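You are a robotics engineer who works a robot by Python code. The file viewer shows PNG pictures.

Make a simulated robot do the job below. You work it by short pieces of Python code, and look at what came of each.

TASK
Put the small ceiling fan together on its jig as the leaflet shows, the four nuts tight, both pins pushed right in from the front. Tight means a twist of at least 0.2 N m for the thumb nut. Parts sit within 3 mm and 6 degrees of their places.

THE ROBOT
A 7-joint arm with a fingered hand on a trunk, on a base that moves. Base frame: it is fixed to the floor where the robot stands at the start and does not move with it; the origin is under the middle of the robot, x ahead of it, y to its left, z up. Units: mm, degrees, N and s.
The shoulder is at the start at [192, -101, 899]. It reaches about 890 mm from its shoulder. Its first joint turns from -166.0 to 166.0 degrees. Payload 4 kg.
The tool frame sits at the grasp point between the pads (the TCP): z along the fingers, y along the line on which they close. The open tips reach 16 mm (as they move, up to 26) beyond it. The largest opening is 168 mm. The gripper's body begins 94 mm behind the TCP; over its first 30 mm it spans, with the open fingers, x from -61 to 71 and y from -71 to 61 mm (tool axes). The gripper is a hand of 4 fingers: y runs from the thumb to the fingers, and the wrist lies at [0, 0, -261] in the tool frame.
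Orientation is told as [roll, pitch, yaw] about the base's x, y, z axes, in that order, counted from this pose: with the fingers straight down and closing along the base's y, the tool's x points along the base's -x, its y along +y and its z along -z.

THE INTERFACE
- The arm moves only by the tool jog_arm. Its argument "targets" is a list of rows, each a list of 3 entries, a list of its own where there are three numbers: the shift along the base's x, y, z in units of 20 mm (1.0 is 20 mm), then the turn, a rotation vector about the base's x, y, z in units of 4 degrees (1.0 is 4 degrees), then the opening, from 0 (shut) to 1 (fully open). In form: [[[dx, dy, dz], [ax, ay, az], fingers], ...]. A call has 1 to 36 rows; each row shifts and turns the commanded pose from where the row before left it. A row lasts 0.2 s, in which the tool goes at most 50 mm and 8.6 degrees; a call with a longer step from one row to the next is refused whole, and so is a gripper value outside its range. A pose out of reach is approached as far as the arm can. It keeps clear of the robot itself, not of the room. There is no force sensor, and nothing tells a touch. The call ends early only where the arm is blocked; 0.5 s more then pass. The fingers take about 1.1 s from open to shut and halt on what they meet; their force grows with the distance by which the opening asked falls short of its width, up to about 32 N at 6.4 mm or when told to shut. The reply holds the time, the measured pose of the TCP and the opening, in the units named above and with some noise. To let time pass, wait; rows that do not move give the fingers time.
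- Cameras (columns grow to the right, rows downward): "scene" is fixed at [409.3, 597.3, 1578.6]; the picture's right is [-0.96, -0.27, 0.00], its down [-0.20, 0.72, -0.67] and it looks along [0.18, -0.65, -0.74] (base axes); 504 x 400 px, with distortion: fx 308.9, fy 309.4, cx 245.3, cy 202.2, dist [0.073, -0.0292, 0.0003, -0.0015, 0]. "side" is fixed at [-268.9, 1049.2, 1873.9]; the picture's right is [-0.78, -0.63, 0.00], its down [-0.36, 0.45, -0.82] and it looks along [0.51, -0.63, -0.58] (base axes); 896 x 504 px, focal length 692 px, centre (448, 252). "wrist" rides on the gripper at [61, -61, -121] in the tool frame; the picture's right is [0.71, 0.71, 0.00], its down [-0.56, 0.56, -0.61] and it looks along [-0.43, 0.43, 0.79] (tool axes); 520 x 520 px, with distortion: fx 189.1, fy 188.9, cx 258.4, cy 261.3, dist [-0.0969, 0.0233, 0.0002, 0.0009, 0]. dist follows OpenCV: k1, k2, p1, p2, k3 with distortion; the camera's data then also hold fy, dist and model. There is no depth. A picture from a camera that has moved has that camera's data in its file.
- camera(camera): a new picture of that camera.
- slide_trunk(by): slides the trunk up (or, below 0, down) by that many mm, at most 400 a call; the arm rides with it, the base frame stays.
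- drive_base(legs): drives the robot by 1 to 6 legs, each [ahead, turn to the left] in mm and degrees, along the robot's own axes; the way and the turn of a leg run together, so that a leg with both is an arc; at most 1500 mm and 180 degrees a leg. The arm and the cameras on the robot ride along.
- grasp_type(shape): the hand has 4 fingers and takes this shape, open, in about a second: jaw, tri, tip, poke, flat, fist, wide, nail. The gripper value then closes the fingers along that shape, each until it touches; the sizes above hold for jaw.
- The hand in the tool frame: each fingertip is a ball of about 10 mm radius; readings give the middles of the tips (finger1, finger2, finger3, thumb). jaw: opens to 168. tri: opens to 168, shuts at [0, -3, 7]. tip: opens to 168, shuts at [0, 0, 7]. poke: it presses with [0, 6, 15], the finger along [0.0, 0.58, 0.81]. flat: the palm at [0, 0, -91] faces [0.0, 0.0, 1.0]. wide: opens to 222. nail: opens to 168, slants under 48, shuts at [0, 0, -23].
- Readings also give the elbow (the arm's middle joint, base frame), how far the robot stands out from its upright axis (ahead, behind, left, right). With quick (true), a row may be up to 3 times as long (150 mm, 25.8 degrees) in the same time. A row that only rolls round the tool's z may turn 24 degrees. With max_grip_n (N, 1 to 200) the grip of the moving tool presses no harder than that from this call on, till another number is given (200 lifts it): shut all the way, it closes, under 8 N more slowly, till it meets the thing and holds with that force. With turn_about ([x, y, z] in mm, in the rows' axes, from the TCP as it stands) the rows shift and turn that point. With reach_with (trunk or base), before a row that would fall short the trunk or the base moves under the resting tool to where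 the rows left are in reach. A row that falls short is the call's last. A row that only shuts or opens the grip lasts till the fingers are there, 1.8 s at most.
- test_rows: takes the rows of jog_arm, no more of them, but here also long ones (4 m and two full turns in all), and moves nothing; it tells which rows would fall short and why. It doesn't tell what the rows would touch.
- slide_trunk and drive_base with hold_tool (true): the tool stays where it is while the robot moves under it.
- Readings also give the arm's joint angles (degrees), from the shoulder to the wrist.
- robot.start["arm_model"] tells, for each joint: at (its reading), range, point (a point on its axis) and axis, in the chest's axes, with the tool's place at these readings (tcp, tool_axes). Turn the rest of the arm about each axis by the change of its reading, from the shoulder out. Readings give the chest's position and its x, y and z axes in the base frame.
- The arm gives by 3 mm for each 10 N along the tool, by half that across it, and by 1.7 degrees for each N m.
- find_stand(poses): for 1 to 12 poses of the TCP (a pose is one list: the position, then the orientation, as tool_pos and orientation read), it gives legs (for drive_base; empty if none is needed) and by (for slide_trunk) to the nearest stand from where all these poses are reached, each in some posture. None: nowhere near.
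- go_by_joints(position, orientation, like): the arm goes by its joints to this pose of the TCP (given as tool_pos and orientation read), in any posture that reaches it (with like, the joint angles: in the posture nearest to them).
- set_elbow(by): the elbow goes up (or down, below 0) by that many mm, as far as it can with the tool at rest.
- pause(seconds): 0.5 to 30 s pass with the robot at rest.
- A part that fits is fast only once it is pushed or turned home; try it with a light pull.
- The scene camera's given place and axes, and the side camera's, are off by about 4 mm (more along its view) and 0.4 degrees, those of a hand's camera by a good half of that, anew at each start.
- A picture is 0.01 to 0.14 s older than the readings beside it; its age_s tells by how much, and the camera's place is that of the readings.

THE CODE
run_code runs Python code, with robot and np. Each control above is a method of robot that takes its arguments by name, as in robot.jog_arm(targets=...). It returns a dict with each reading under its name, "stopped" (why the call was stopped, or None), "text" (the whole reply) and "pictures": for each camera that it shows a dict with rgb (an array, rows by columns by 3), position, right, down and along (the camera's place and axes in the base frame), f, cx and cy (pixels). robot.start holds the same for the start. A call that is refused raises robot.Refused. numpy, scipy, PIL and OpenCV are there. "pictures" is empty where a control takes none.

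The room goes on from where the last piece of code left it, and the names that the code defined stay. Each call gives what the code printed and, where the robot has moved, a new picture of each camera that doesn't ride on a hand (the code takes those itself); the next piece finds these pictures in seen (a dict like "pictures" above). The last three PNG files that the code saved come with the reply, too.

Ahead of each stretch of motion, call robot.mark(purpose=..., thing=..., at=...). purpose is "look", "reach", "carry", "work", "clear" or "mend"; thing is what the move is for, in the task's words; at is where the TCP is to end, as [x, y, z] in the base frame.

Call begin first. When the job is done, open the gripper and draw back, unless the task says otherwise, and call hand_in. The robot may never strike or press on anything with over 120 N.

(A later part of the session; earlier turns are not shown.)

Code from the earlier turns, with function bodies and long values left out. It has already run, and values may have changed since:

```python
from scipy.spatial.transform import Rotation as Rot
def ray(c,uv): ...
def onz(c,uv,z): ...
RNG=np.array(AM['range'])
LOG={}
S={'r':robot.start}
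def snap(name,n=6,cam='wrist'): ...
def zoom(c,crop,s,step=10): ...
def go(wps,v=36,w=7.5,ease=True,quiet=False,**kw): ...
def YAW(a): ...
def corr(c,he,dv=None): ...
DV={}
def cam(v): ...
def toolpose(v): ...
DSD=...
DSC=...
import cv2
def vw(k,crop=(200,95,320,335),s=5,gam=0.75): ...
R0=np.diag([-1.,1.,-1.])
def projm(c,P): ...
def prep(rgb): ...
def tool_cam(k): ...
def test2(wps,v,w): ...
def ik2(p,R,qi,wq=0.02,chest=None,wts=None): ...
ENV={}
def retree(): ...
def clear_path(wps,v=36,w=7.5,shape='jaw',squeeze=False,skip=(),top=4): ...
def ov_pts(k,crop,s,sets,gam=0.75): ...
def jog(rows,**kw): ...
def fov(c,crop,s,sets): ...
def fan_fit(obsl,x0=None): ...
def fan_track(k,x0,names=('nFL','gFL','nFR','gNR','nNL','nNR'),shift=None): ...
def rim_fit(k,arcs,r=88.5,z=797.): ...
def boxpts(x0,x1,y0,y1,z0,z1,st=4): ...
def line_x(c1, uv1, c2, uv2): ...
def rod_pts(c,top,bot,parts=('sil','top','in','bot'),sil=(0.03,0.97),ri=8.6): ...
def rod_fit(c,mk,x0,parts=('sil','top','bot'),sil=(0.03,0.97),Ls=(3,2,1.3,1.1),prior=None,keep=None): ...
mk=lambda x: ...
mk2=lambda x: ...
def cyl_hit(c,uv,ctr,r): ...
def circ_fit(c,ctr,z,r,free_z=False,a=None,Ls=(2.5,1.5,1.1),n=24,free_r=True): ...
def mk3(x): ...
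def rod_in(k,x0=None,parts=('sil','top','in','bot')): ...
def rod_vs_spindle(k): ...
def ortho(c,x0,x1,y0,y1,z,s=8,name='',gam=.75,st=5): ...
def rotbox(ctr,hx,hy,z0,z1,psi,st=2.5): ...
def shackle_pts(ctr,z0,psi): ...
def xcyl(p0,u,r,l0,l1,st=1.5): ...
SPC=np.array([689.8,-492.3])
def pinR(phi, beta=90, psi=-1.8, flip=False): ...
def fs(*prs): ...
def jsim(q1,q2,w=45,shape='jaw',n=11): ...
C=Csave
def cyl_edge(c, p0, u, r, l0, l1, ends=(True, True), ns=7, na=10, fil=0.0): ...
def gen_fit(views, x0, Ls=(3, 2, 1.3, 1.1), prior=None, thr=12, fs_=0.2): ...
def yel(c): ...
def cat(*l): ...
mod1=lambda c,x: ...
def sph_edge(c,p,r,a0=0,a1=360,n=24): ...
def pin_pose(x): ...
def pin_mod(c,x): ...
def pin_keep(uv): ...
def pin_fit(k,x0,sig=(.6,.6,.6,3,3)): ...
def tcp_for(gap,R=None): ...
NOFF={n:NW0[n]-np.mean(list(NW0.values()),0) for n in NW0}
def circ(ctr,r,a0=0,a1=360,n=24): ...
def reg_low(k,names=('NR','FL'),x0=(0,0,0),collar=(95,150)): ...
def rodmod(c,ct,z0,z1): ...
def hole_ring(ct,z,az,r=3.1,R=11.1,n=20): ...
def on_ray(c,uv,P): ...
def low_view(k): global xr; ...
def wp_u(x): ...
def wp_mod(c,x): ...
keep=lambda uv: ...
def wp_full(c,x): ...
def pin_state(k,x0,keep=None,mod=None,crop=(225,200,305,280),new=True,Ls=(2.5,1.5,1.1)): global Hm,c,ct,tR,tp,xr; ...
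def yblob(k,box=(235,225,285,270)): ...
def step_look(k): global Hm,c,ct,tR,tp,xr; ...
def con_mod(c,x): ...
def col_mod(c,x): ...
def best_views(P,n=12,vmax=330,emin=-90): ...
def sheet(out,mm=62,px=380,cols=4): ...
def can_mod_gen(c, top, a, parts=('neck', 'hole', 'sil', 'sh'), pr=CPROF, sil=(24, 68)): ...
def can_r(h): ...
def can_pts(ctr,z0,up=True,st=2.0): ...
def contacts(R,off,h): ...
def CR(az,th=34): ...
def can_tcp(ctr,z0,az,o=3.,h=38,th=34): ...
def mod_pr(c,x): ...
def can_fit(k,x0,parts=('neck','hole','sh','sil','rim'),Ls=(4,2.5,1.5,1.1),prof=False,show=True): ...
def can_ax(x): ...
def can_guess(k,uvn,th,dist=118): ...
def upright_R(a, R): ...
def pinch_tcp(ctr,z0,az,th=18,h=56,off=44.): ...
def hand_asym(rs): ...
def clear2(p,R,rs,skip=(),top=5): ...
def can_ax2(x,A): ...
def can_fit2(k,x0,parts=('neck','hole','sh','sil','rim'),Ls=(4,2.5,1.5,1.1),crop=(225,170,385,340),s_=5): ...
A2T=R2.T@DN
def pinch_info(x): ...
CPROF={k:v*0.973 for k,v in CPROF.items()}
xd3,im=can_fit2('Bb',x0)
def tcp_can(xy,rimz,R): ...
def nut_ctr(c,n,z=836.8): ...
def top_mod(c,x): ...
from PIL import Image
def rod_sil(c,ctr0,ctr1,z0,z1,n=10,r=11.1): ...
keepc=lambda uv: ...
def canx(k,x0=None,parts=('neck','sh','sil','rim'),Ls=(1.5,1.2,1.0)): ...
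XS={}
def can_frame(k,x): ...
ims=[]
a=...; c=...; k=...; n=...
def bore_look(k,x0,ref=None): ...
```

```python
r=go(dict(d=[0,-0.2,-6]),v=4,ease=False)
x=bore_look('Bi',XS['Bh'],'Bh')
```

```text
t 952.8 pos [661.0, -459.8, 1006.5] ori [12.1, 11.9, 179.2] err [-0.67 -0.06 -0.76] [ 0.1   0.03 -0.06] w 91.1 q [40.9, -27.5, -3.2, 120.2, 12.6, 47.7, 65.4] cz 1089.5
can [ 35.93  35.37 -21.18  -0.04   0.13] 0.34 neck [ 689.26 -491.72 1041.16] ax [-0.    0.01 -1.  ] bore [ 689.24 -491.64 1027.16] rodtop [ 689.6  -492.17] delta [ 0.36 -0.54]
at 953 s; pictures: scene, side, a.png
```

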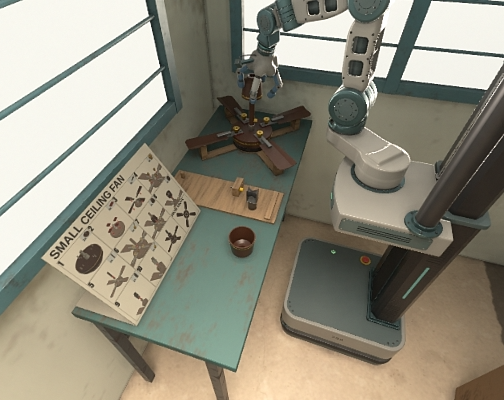

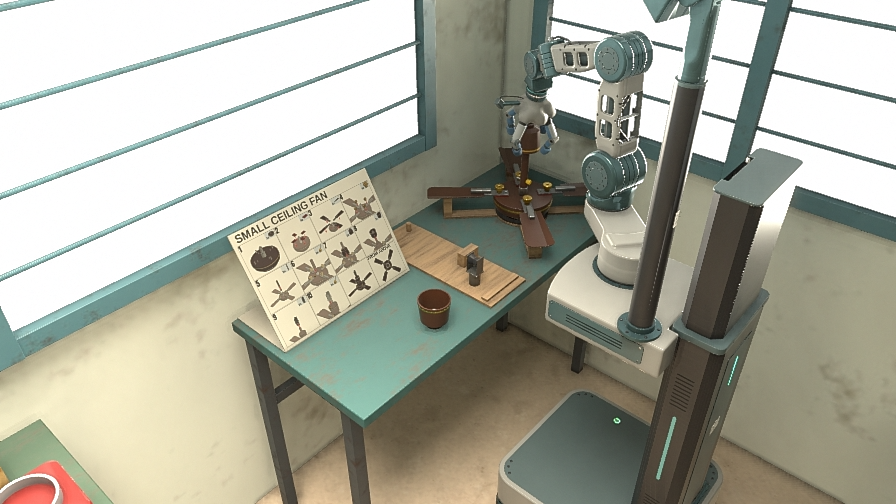

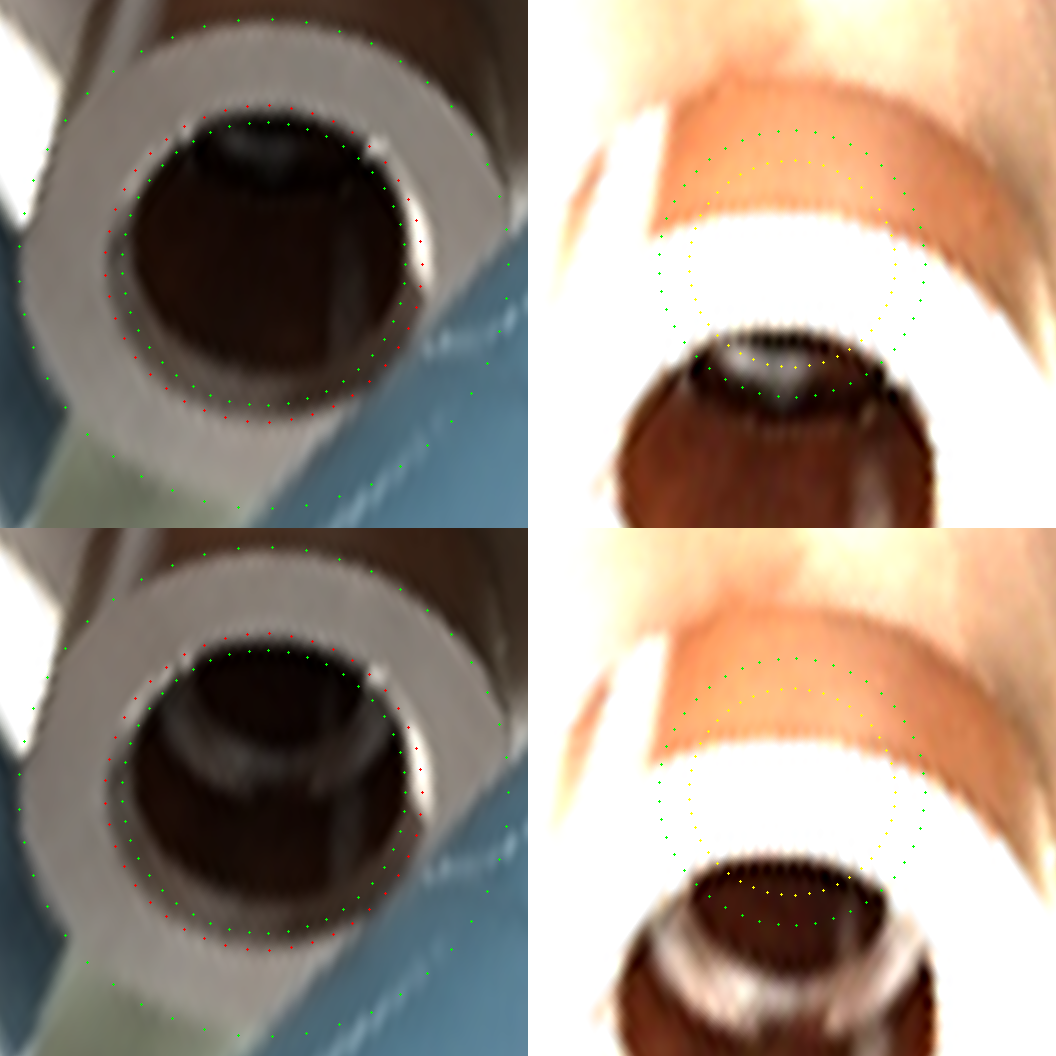

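```python
r=go([dict(d=[0,0,-16],v=8),dict(d=[0,-0.3,-113],v=18)],v=18)
k='Bj'; snap(k,8); DV[k]=np.zeros(6)
x,s=canx(k,XS['Bi'],Ls=(2.5,1.5,1.1)); XS[k]=x; n,a=can_frame(k,x); print(x,s,n,a,'rim',n+77.8*a)
tc=tool_cam(k); P=can_mod_gen(tc,x[:3],can_ax2(x,A2T),('neck','hole','sh','sil','rim'),CPROF)[0]
Image.fromarray(fov(tc,(130,40,430,380),3,[(P,(0,255,0))])).save('a.png')
```

```text
t 957.5 pos [662.0, -458.9, 880.0] ori [12.1, 11.9, 179.2] err [0.33 1.14 1.74] [ 0.1   0.03 -0.06] w 91.1 q [40.3, -25.9, 12.7, 130.9, 8.8, 21.4, 70.6] cz 1089.6
[ 35.95  35.69 -21.12   1.64  -1.63] 0.5 [ 690.46 -491.67  914.29] [-0.   -0.04 -1.  ] rim [ 690.22 -494.58  836.55]
at 958 s; pictures: scene, side, a.png
```

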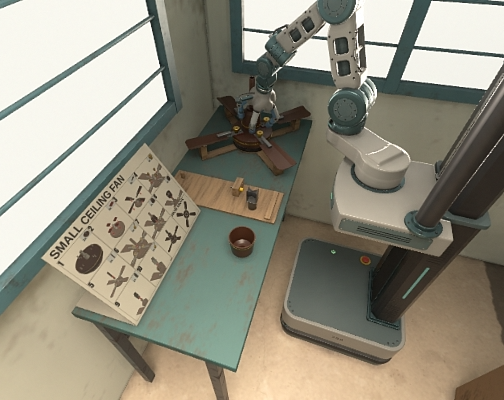

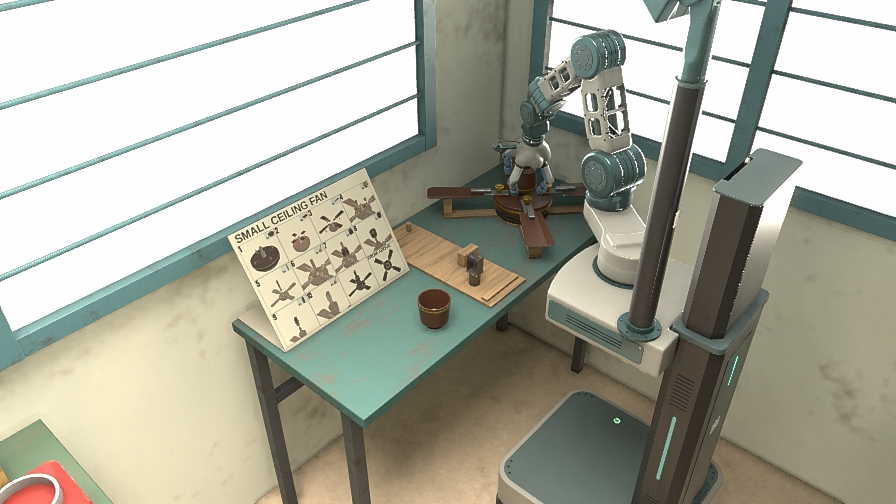

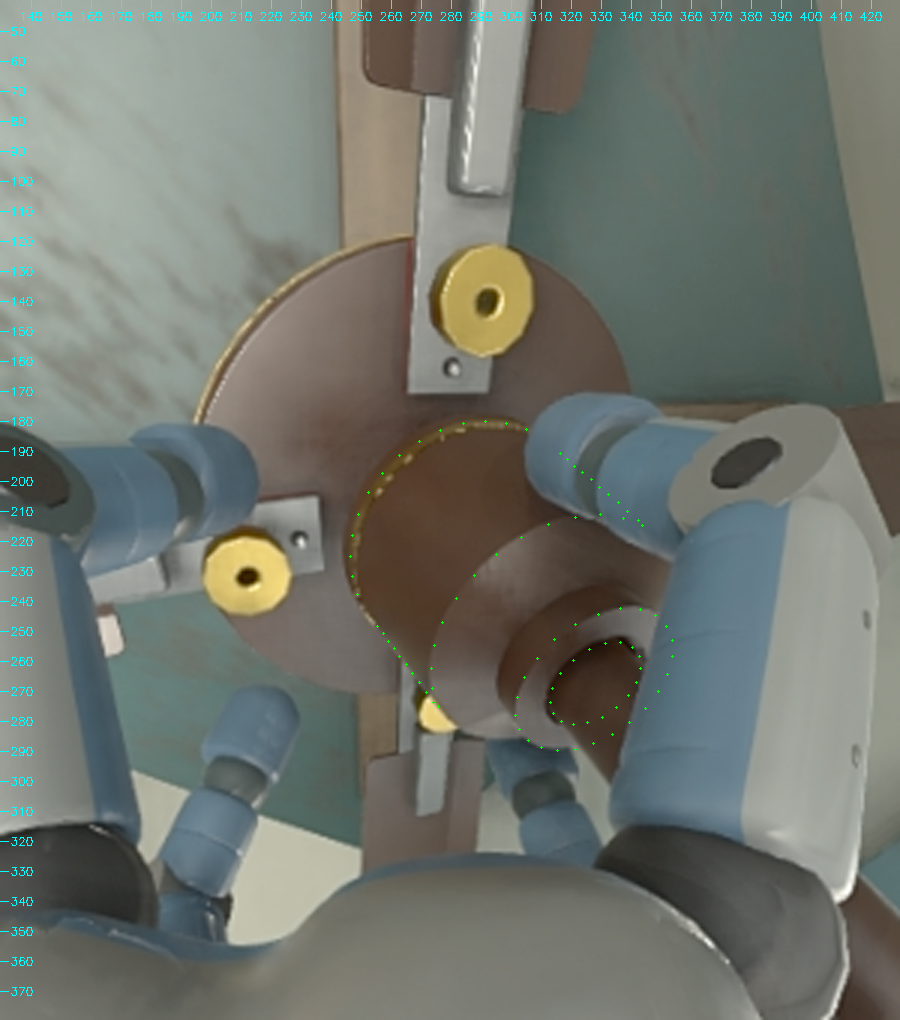

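```python
r=go([dict(d=[0,-0.4,-18],v=12),dict(d=[0,0,-9.5],v=5)],v=12,ease=False)
k='Bk'; snap(k,8); DV[k]=np.zeros(6)
x,s=canx(k,XS['Bi'],parts=('neck','sh','sil'),Ls=(2.5,1.5,1.1)); XS[k]=x; n,a=can_frame(k,x); print(x,s,n,a,'rim',n+77.8*a)
tc=tool_cam(k); P=can_mod_gen(tc,x[:3],can_ax2(x,A2T),('neck','hole','sh','sil','rim'),CPROF)[0]
Image.fromarray(fov(tc,(190,110,390,330),5,[(P,(0,255,0))])).save('a.png')
```

```text
t 960.7 pos [660.7, -457.9, 852.3] ori [12.1, 12.0, 179.4] err [-0.97  2.54  1.54] [ 0.1  -0.07  0.14] w 91.1 q [40.1, -25.5, 17.5, 131.8, 8.6, 15.6, 71.2] cz 1089.6
[ 36.57  34.29 -22.64   1.28  -0.37] 0.19 [ 690.53 -489.67  889.05] [ 0.01 -0.02 -1.  ] rim [ 691.41 -491.37  811.27]
at 961 s; pictures: scene, side, a.png
```

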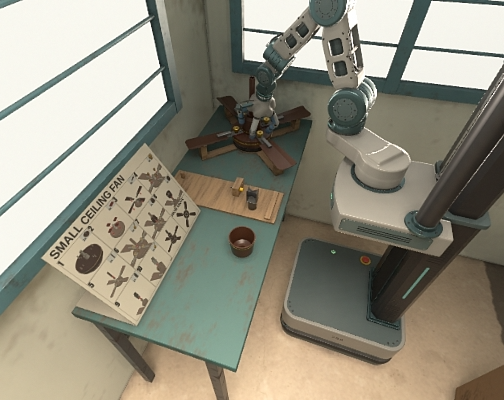

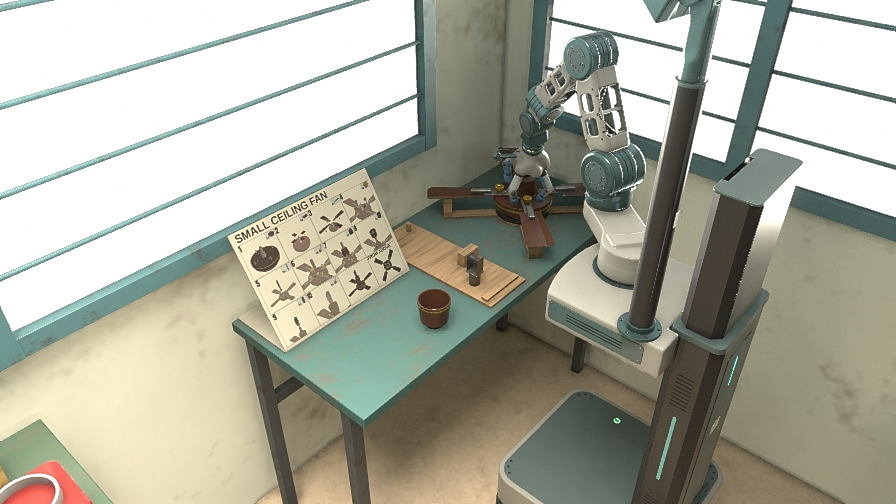

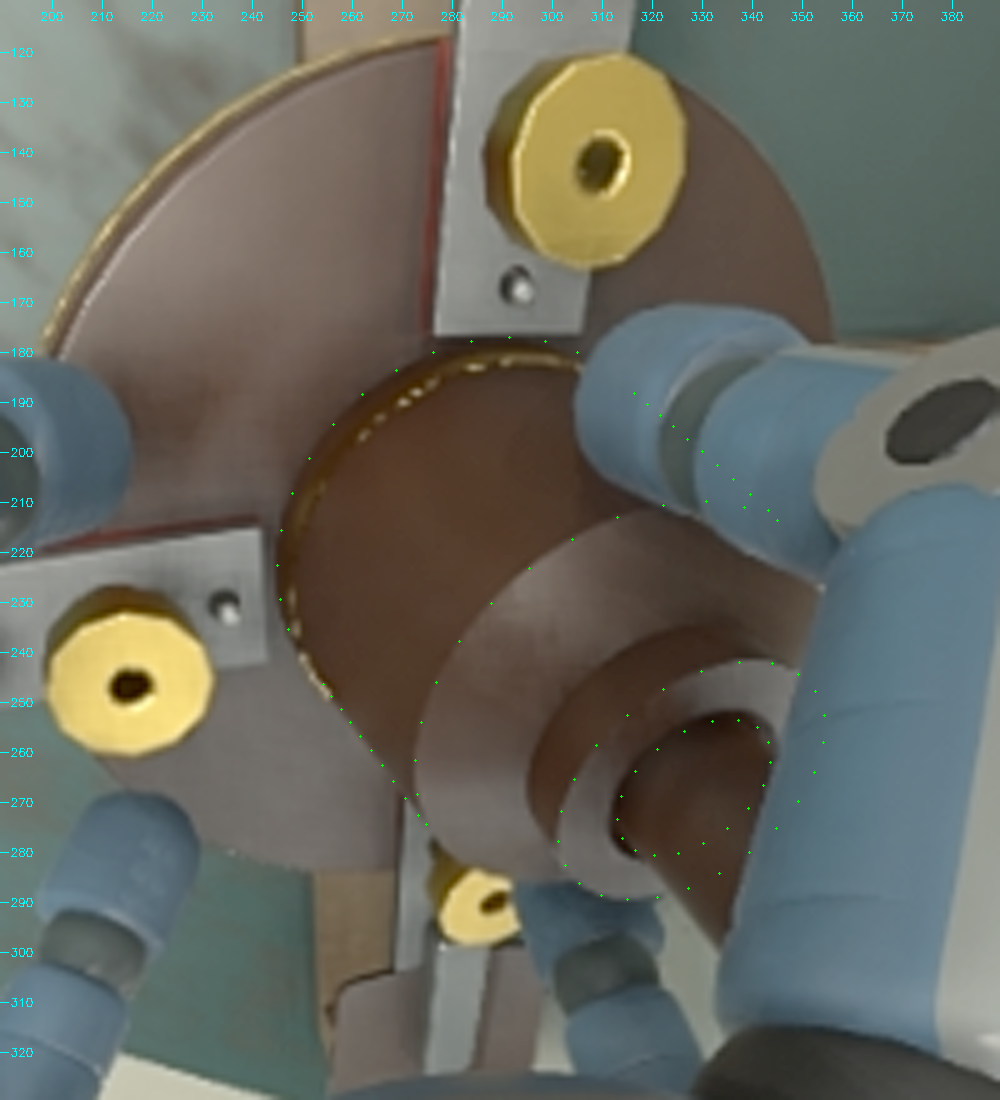

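```python
for k in ['Bi','Bj','Bk']:
    for parts in [('neck','sh','sil'),('neck','sh','sil','rim')]:
        x,s=canx(k,XS['Bi'],parts=parts,Ls=(1.5,1.2,1.0)); n,a=can_frame(k,x); print(k,len(parts),x,s,n,a)
c=cam('Bk'); 
for n in ['FL','NL','NR']: print(n,onz(c,nut_ctr(c,n),836.8)[:2]-NOFF[n])
x,P=reg_low('Bk',names=('FL','NL'))
print({k:v.shape for k,v in ENV.items()})
```

```text
Bi 3 [ 36.28  34.65 -22.09   0.05   0.71] 0.29 [ 689.47 -490.83 1041.96] [ 0.01  0.01 -1.  ]
Bi 4 [ 35.92  35.4  -21.16  -0.05   0.12] 0.34 [ 689.26 -491.75 1041.14] [-0.    0.01 -1.  ]
Bj 3 [ 36.58  34.58 -22.34   0.58   0.3 ] 0.22 [ 690.9  -490.34  915.37] [ 0.01 -0.   -1.  ]
Bj 4 [ 35.88  35.63 -20.73   0.05  -0.25] 0.42 [ 690.48 -491.69  913.89] [-0. -0. -1.]
Bk 3 [ 36.56  34.27 -22.71   1.32  -0.32] 0.19 [ 690.51 -489.63  889.11] [ 0.01 -0.02 -1.  ]
Bk 4 [ 36.65  34.16 -22.84   1.19  -0.18] 0.24 [ 690.57 -489.5   889.22] [ 0.01 -0.02 -1.  ]
FL [ 690.18 -492.61]
NL [ 689.62 -492.74]
NR [ 689.46 -493.5 ]
reg [ 0.56 -0.37  1.35] 0.29 [0.06 0.09 0.14]
{'bladeFL': (6642, 3), 'ribFL': (1168, 3), 'postFL': (2346, 3), 'bladeNL': (6642, 3), 'ribNL': (1168, 3), 'postNL': (2346, 3), 'bladeNR': (6642, 3), 'ribNR': (1168, 3), 'postNR': (2346, 3), 'bladeFR': (6642, 3), 'ribFR': (1168, 3), 'postFR': (2346, 3), 'motor': (3230, 3), 'spindle': (1355, 3), 'rod': (3537, 3), 'canL': (8949, 3), 'canU': (8949, 3), 'shackle': (2337, 3), 'block': (4154, 3), 'nutNR': (394, 3), 'nutFL': (394, 3), 'nutFR': (394, 3), 'nutNL': (394, 3), 'frame': (10198, 3), 'leaf': (5040, 3), 'pin1': (404, 3), 'leafside': (3067, 3), 'pinL': (443, 3), 'peg': (258, 3)}
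at 961 s; pictures: none, as the robot has not moved
```

```python
print(RNG)
ENV['canL']=can_pts(SPC,808,True); retree()
print(ENV['canL'][ENV['canL'][:,2]>885][:,:2].std(0), ENV['canU'].mean(0),ENV['canU'].min(0),ENV['canU'].max(0))
print(pinR(-32,83,-1.9), Rot.from_matrix(pinR(-32,83,-1.9)@R0.T).as_euler('xyz',degrees=True))
cs=corr(snap('Bks',8,'scene'),np.zeros(6),DSC); cd=corr(snap('Bkd',8,'side'),np.zeros(6),DSD)
def modU(c,x): return can_mod_gen(c,np.r_[x[:2],x[2]],np.array([0,0,1.]),('sil','rimall'),CPROF)
xU,s,sd=gen_fit([(cs,prep(cs['rgb']),modU,None),(cd,prep(cd['rgb']),modU,None)],[569,68,742.5],Ls=(2,1.4,1.1),prior=(np.array([569,68,742.]),np.array([20,20,1.])))
print(xU,s,sd)
ims=[]
for c in (cs,cd):
    u=projm(c,np.r_[xU[:2],785])[0].astype(int); ims.append(fov(c,(u[0]-30,u[1]-30,u[0]+30,u[1]+30),9,[(modU(c,xU)[0],(0,255,0))]))
Image.fromarray(np.hstack(ims)).save('a.png')
d133=np.array([np.cos(np.radians(133)),np.sin(np.radians(133)),0])
p0=C['p'].copy()
for Y in (-135,-150):
  wp=[dict(g=112,n=2),dict(p=p0+d133*30+[0,0,30],g=118),dict(p=p0+d133*90+[0,0,95]),dict(p=[600,-150,950],R=YAW(-160)),dict(p=[569,55,900],R=YAW(Y),g=112),dict(p=[569,68,865])]
  print(clear_path(wp,36,7.5,top=6)); test2(wp,36,7.5)
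```

```text
[[-164.  164.]
 [-135.  135.]
 [ -84.  118.]
 [   2.  147.]
 [ -84.   84.]
 [-115.  115.]
 [-172.  172.]]
[13.54 13.54] [569.    68.   783.66] [528.51  27.5  741.  ] [609.5 108.5 821. ]
[[-0.99  0.03  0.1 ]
 [-0.03  0.85 -0.53]
 [-0.1  -0.53 -0.84]] [-32.19  -5.93   1.82]
[571.73  65.07 737.28] 0.63 [0.92 1.32 1.55]
(21, [(-9.0, 'canL', 'f2', 0), (7.1, 'rod', 'palm', 0), (7.8, 'pinL', 'f2', 0), (11.5, 'motor', 'f3', 1), (13.8, 'nutNL', 'f3', 0), (14.7, 'nutFL', 'f1', 1)])
21 rows
every row is in reach
fingertips at the last pose, as now bent (base frame): [[612.0, 112.0, 857.0], [613.0, 25.0, 857.0], [535.0, 35.0, 858.0], [532.0, 106.0, 858.0]]
(21, [(-9.0, 'canL', 'f2', 0), (7.1, 'rod', 'palm', 0), (7.8, 'pinL', 'f2', 0), (11.5, 'motor', 'f3', 1), (13.8, 'nutNL', 'f3', 0), (14.7, 'nutFL', 'f1', 1)])
21 rows
every row is in reach
fingertips at the last pose, as now bent (base frame): [[621.0, 100.0, 857.0], [600.0, 15.0, 857.0], [527.0, 45.0, 858.0], [543.0, 114.0, 858.0]]
at 965 s; pictures: scene, side, a.png
```

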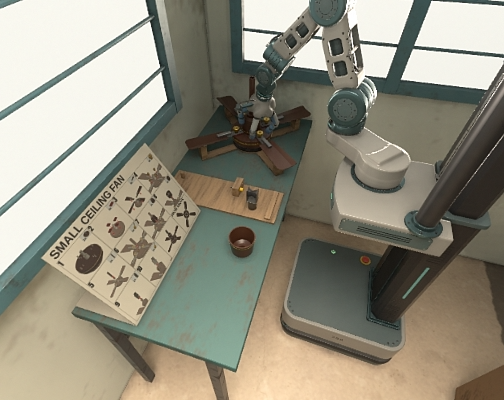

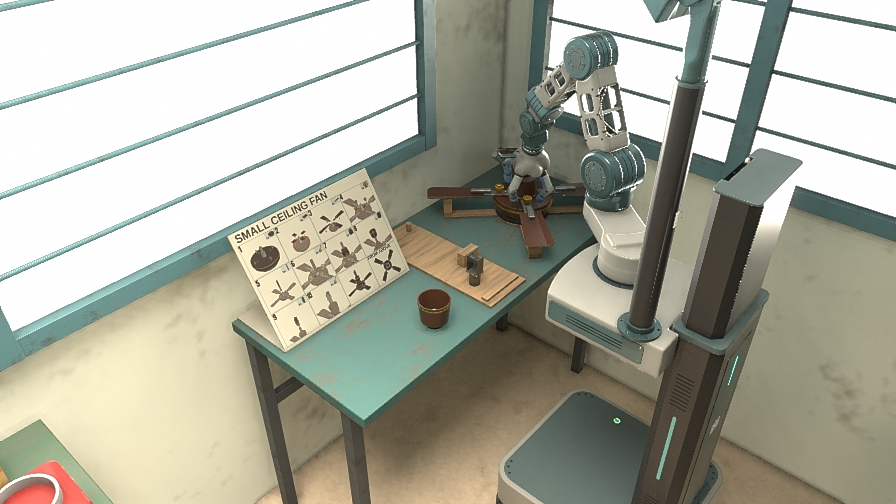

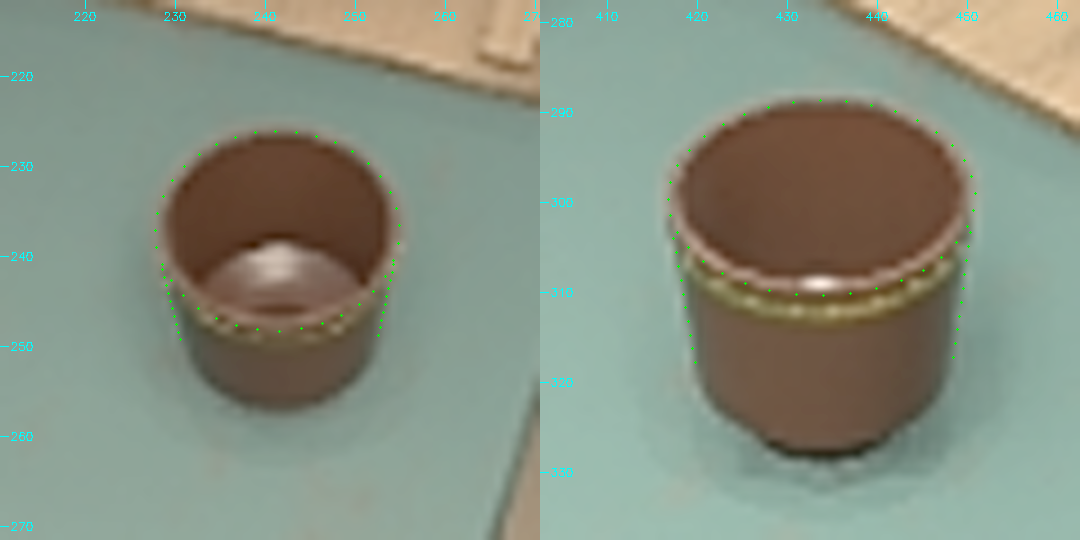

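```python
robot.mark(purpose='clear',thing='lower canopy',at=(p0+d133*90+[0,0,95]).tolist())
wp1=[dict(g=114,n=2),dict(p=p0+d133*28+[0,0,28],g=118,v=20),dict(p=p0+d133*90+[0,0,95])]
wp2=[dict(p=[590,-140,955],R=YAW(-135)),dict(p=[570,50,895],R=YAW(-90),g=114),dict(p=[570,67,858])]
print(clear_path(wp1+wp2,36,7.5,top=6)); test2(wp1+wp2,36,7.5)
r=go(wp1,v=30,ease=False)
snap('Bl',4); DV['Bl']=np.zeros(6)
robot.mark(purpose='reach',thing='upper canopy',at=[570,67,815])
r=go(wp2,v=38,w=7.5)
k='Bm'; snap(k,8); DV[k]=np.zeros(6)
Image.fromarray(vw('Bl',(130,100,400,370),3)).save('a.png')
Image.fromarray(vw(k,(150,120,370,340),4)).save('b.png')
```

```text
(22, [(-9.0, 'canL', 'f2', 0), (7.1, 'rod', 'palm', 0), (8.0, 'pinL', 'f2', 0), (11.5, 'motor', 'f3', 1), (13.9, 'nutNL', 'f3', 0), (14.3, 'nutFL', 'f1', 1)])
22 rows
every row is in reach
fingertips at the last pose, as now bent (base frame): [[570.0, 129.0, 850.0], [632.0, 68.0, 850.0], [570.0, 20.0, 851.0], [518.0, 68.0, 851.0]]
t 968.5 pos [598.1, -393.6, 944.6] ori [12.0, 12.0, 179.4] err [-2.19  1.02 -1.16] [ 0.19 -0.07  0.16] w 118.0 q [39.2, -37.8, -14.0, 144.7, 14.0, 35.7, 78.3] cz 1089.3
t 972.1 pos [566.4, 65.7, 857.4] ori [-0.2, 0.1, -89.9] err [-3.6 -1.3 -0.6] [0.1 0.2 0.1] w 113.7 q [7.0, -66.1, 23.1, 117.4, -0.2, 39.5, 56.7] cz 1089.3
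at 972 s; pictures: scene, side, a.png, b.png
```

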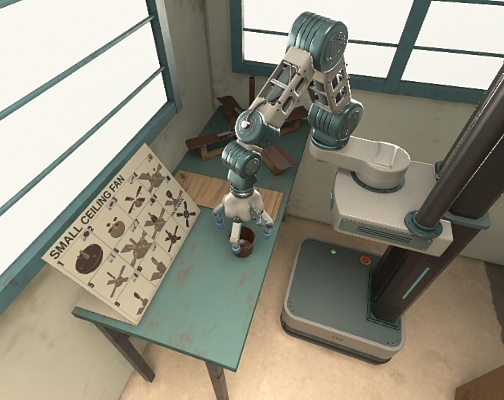

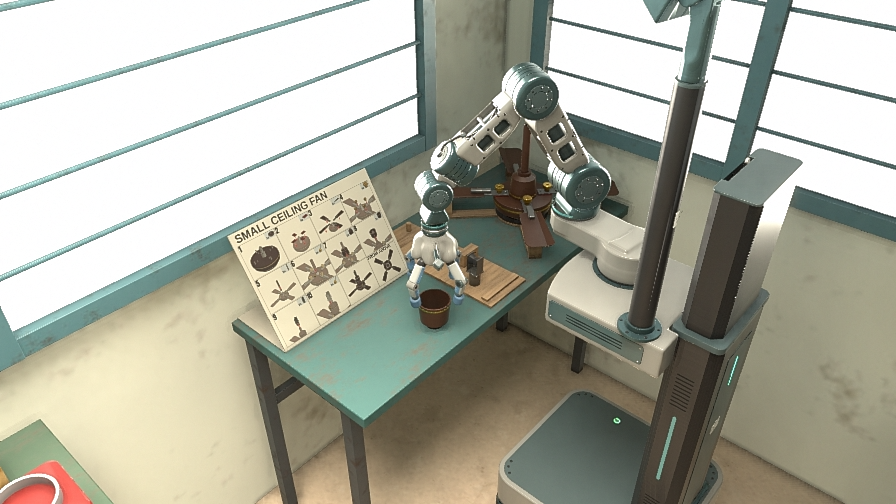

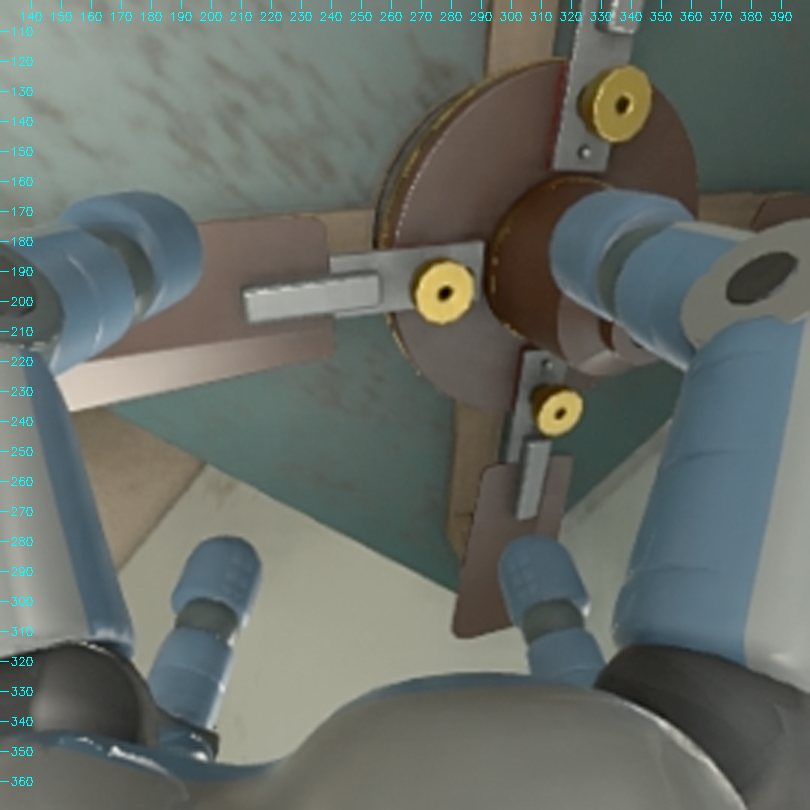

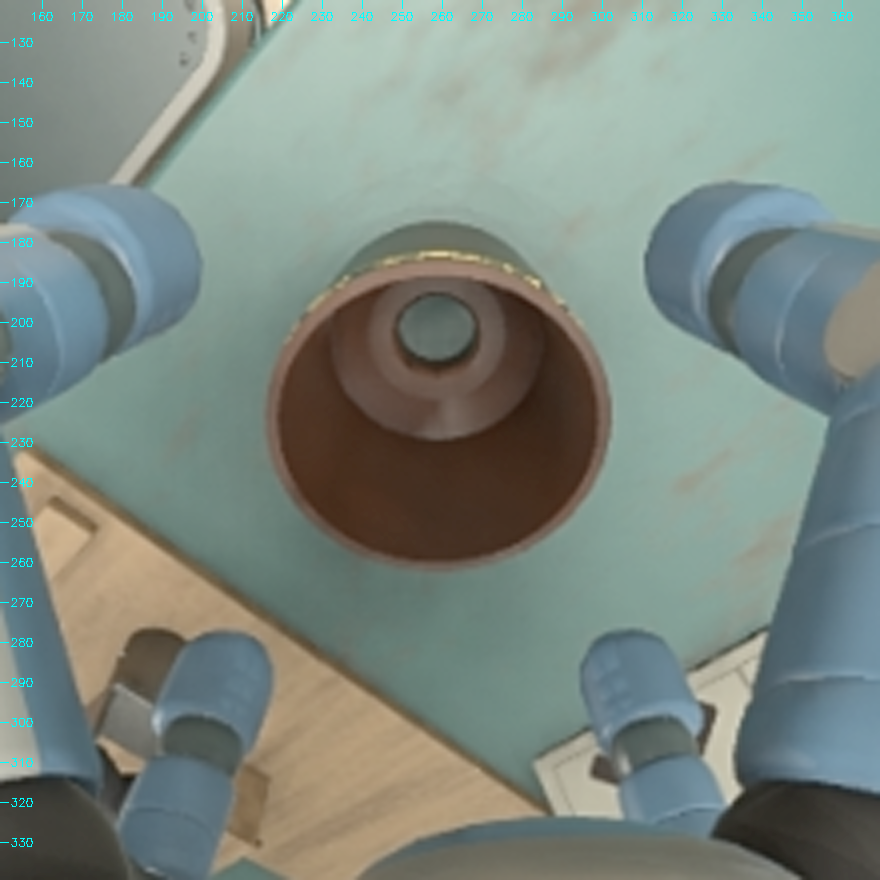

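```python
k='Bm'; c=cam(k); tp,Rt=toolpose(k)
def circ3(ctr,a,r,f_,a0=0,a1=360,n=24):
    f_=f_-a*(f_@a); f_/=np.linalg.norm(f_); e=np.cross(a,f_); t=np.radians(np.linspace(a0,a1,n,endpoint=(a1-a0)<360))[:,None]
    return ctr+r*(np.cos(t)*f_+np.sin(t)*e),-np.sin(t)*f_+np.cos(t)*e
def modc(c,x):
    o=np.r_[x[0],x[1],0]; f=c['position']-o; a=np.array([0,0,1.])
    return cat(circ3(o+[0,0,x[2]],a,x[3],f,60,300,26),circ3(o+[0,0,x[2]],a,x[4],f,0,360,36),circ3(o+[0,0,742],a,x[5],f,110,250,9),circ3(o+[0,0,x[6]],a,x[5],f,-70,70,9),circ3(o+[0,0,x[7]],a,x[8],f,95,265,14))
p0_=onz(c,[258.7,225],820); print(p0_)
x,s,sd=gen_fit([(c,prep(c['rgb']),modc,None)],[568.5,67.5,820,41,38,12.2,755,762,31.5],Ls=(2.5,1.5,1.1),prior=(np.array([568.5,67.5,820,41,38,12.2,755,762,31.5]),np.array([20,20,3,.5,2,2,3,5,3])))
print(x,s,sd,'tool',tp)
Image.fromarray(ov_pts(k,(205,165,315,275),9,[(modc(c,x)[0],(0,255,0))])).save('a.png')
```

```text
[566.93  68.62 820.  ]
[571.13  64.92 816.38  41.49  38.48  11.41 742.36 758.1   32.35] 0.52 [0.55 0.54 1.45 0.41 0.35 0.57 4.61 2.71 0.83] tool [566.72  65.22 858.5 ]
at 972 s; pictures: a.png
```

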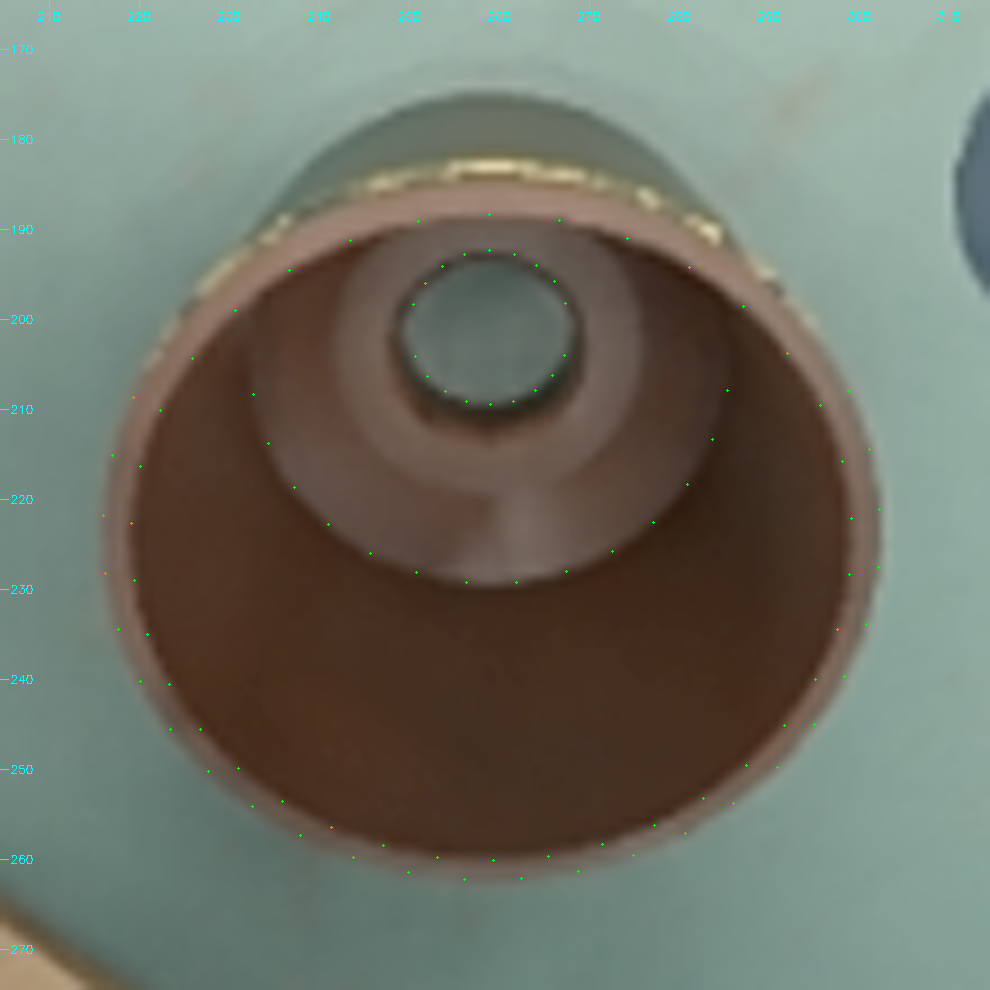

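```python
r=go([dict(p=C['p']+[3.0,0.2,-20],g=108),dict(p=[C['p'][0]+3.0,C['p'][1]+0.2,812.5],g=102)],v=20)
k='Bn'; snap(k,6); DV[k]=np.zeros(6); c=cam(k); tp,Rt=toolpose(k)
def cup_mod(c,x,parts=('rim','rin','hole')):
    # tool-frame or base-frame: x[:3] rim centre, x[3:5] tilt; CUPA axis from rim to neck
    a=CUPA+np.tan(np.radians(x[3]))*CUPE[0]+np.tan(np.radians(x[4]))*CUPE[1]; a/=np.linalg.norm(a); o=np.array(x[:3]); f=c['position']-o; l=[]
    if 'rim' in parts: l.append(circ3(o,a,41.0,f,60,300,26))
    if 'rin' in parts: l.append(circ3(o,a,38.0,f,0,360,36))
    if 'sh' in parts: l.append(circ3(o+57.5*a,a,32.0,f,95,265,14))
    if 'hole' in parts: l.append(circ3(o+75*a,a,11.9,f,110,250,9))
    return cat(*l)
CUPA=np.array([0,0,1.]); CUPE=np.array([[1.,0,0],[0,1.,0]])
def cup_fit(k,x0,parts=('rim','rin','sh'),Ls=(3,2,1.3,1.1)):
    c=tool_cam(k); Sx,N=hand_asym(np.linalg.norm(np.array(LOG[k]['read']['fingertips'])[:,:2],axis=1)); m=np.isin(N,['f1','th'])
    Q=projm(c,Sx[m,:3]); RR=189*(Sx[m,3]+1.5)/((Sx[m,:3]-c['position'])@c['along'])+1.5
    keep=lambda uv:((np.linalg.norm(uv[:,None]-Q[None],axis=2)>RR[None]).all(1)&(uv[:,1]<320)).astype(float)
    x,s,sd=gen_fit([(c,prep(c['rgb']),lambda c,x:cup_mod(c,x,parts),keep)],x0,Ls=Ls); print(k,'cup(tool)',x,s,sd)
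    P=cup_mod(c,x,('rim','rin','sh','hole'))[0]
    return x,fov(c,(190,185,330,325),7,[(P,(0,255,0))])
xc0=Rt.T@(np.array([570.6,65.4,818])-tp); print(xc0)
xcup,im=cup_fit(k,np.r_[xc0,0,0]); Image.fromarray(im).save('a.png')
```

```text
t 973.4 pos [572.3, 68.3, 812.2] ori [-0.2, 0.1, -89.9] err [-0.7  1.1 -0.3] [0.1 0.2 0.1] w 101.4 q [8.5, -67.4, 31.5, 115.5, -0.2, 33.0, 56.4] cz 1088.9
[-1.94 -1.92 -5.51]
Bn cup(tool) [-0.14 -1.08 -5.67  0.06 -0.2 ] 0.14 [0.04 0.04 0.06 0.06 0.06]
at 973 s; pictures: scene, side, a.png
```

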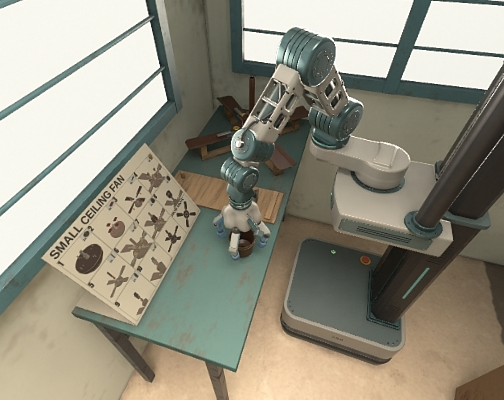

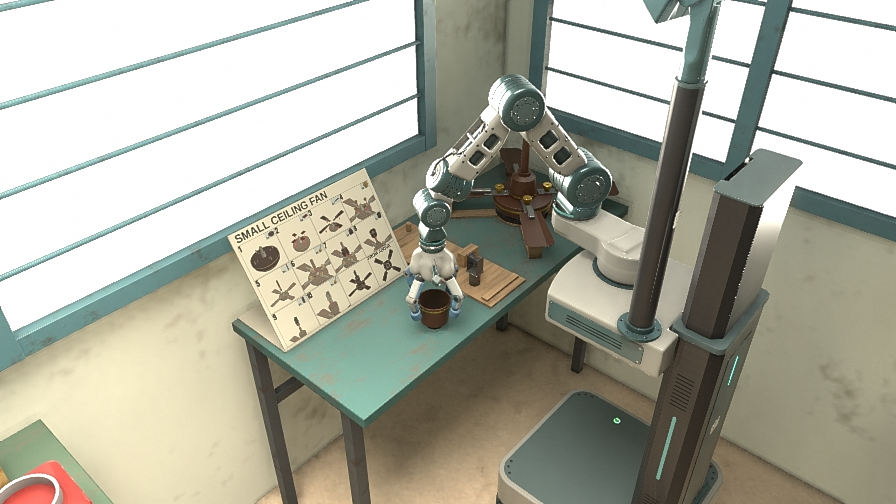

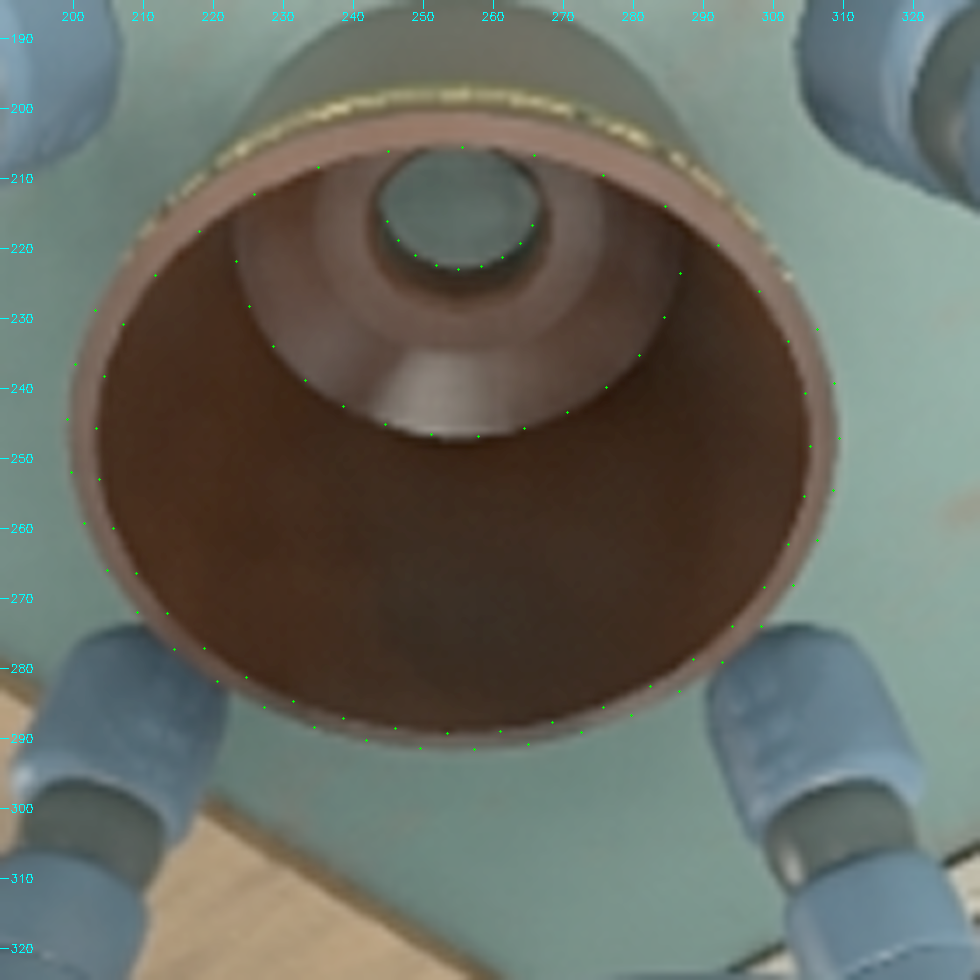

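```python
r=jog([[[0,0,0],[0,0,0],70/168.]],max_grip_n=8); C['g']=70/168.
print(r['fingertips'] if isinstance(r,dict) else S['r']['fingertips'])
k='Bo'; snap(k,6); DV[k]=np.zeros(6); xcup,im=cup_fit(k,xcup); Image.fromarray(im).save('a.png')
for Y in (-90,-60):
    wp=[dict(d=[0,0,40],v=16),dict(p=[600,-60,960]),dict(p=[665,-330,1095],R=YAW(Y)),dict(p=[688,-440,1118]),dict(p=[690,-492.2,1118]),dict(p=[690,-492.2,958])]
    test2(wp,28,6)
q=np.array(S['r']['joint angles'])
for p in ([600,-60,960],[665,-330,1095],[690,-492,1118],[690,-492,1040],[690,-492,958]):
    q,e=ik2(np.array(p,float),YAW(-90),q); print(p,q,round(e,2))
```

```text
t 974.3 pos [572.3, 68.3, 811.8] ori [-0.2, 0.1, -89.9] err [-0.7  1.1 -0.7] [0.1, 0.2, 0.1] w 74.8 q [8.5, -67.4, 31.5, 115.5, -0.2, 32.9, 56.4]
[[46.4, -0.1, 5.9], [0.7, 46.6, 5.5], [-46.3, -0.6, 5.5], [0.4, -45.5, 6.0]]
Bo cup(tool) [-0.26  0.39 -6.35  0.03 -0.29] 0.11 [0.04 0.04 0.07 0.06 0.06]
33 rows
every row is in reach
fingertips at the last pose, as now bent (base frame): [[690.0, -445.0, 951.0], [736.0, -491.0, 951.0], [690.0, -537.0, 951.0], [644.0, -491.0, 951.0]]
33 rows
every row is in reach
fingertips at the last pose, as now bent (base frame): [[667.0, -451.0, 951.0], [730.0, -468.0, 951.0], [713.0, -531.0, 951.0], [650.0, -514.0, 951.0]]
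[600, -60, 960] [ 24.05 -68.24   4.61 118.56  -0.    56.83  41.58] 0.0
[665, -330, 1095] [ 46.99 -48.19   3.96  91.66  -0.14  84.38  -1.26] 0.03
[690, -492, 1118] [ 51.66 -31.08  21.26  64.21  -0.08  94.54 -23.11] 0.03
[690, -492, 1040] [ 55.78 -36.58  21.58  79.3   -0.01  79.12 -21.79] 0.01
[690, -492, 958] [ 58.35 -39.94  26.22  89.01  -0.    64.78 -21.  ] 0.0
at 974 s; pictures: scene, side, a.png
```

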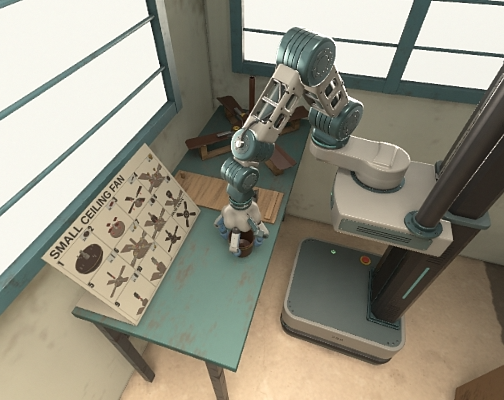

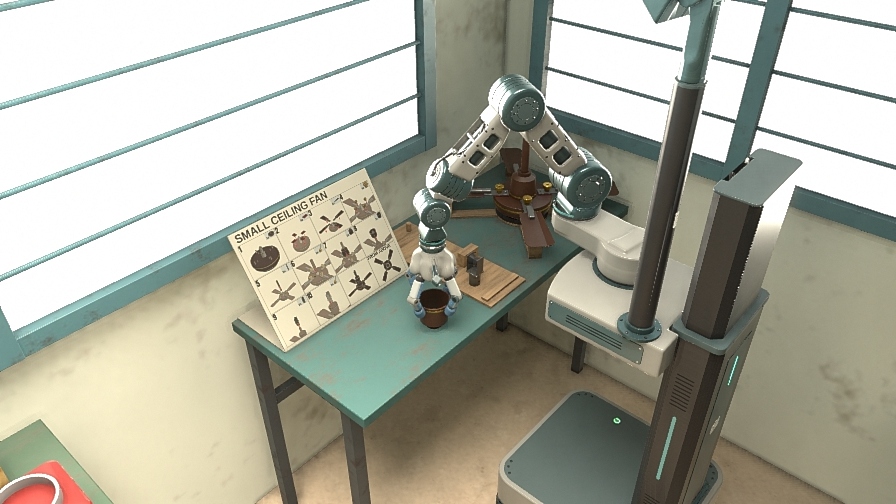

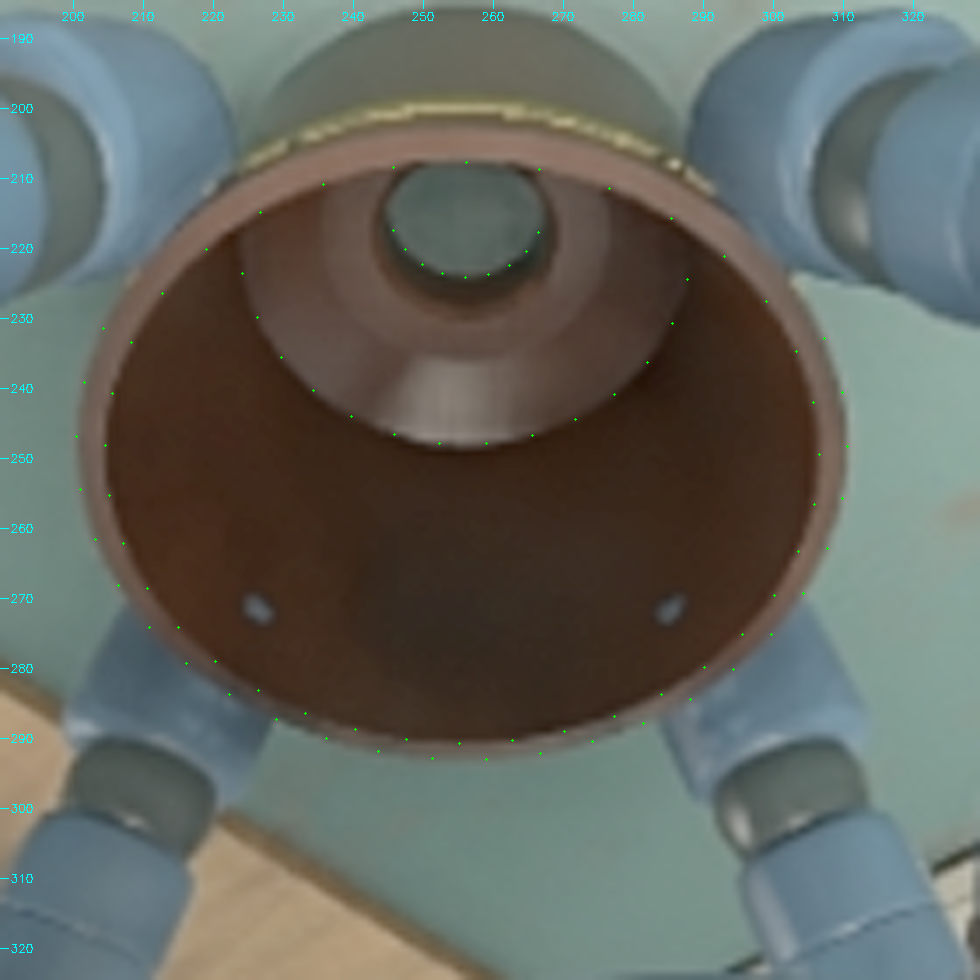

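```python
robot.mark(purpose='carry',thing='upper canopy',at=[690,-492.2,957])
wp=[dict(d=[0,0,45],v=14),dict(p=[600,-55,965])]
r=go(wp,v=26,w=6)
k='Bp'; snap(k,4); DV[k]=np.zeros(6); x,im=cup_fit(k,xcup)
ok=np.linalg.norm(x[:3]-xcup[:3])<3 and abs(x[3:]).max()<2.5
if ok:
    r=go([dict(p=[660,-320,1095]),dict(p=[685,-440,1117]),dict(p=[690,-492.2,1116],v=18)],v=28,w=6)
    k='Bq'; snap(k,10); DV[k]=np.zeros(6); x,im=cup_fit(k,x); xcup=x
Image.fromarray(im).save('a.png'); Image.fromarray(vw(k,(120,60,400,340),3)).save('b.png')
```

```text
t 977.0 pos [598.8, -55.4, 964.8] ori [-0.2, 0.1, -89.9] err [-1.2 -0.4 -0.2] [0.1 0.2 0.1] w 74.8 q [20.7, -64.8, 3.1, 119.1, -0.3, 57.7, 41.8] cz 1088.8
Bp cup(tool) [-0.2   0.46 -6.38  0.   -0.44] 0.11 [0.04 0.04 0.07 0.06 0.06]
t 981.5 pos [689.1, -491.8, 1115.9] ori [-0.3, 0.1, -89.9] err [-0.9  0.4 -0.1] [0.1 0.3 0.1] w 74.8 q [51.4, -31.0, 21.6, 64.3, 0.8, 94.3, -23.8] cz 1088.0
Bq cup(tool) [-0.05  0.53 -6.63 -0.   -0.41] 0.38 [0.12 0.1  0.19 0.16 0.16]
at 981 s; pictures: scene, side, a.png, b.png
```

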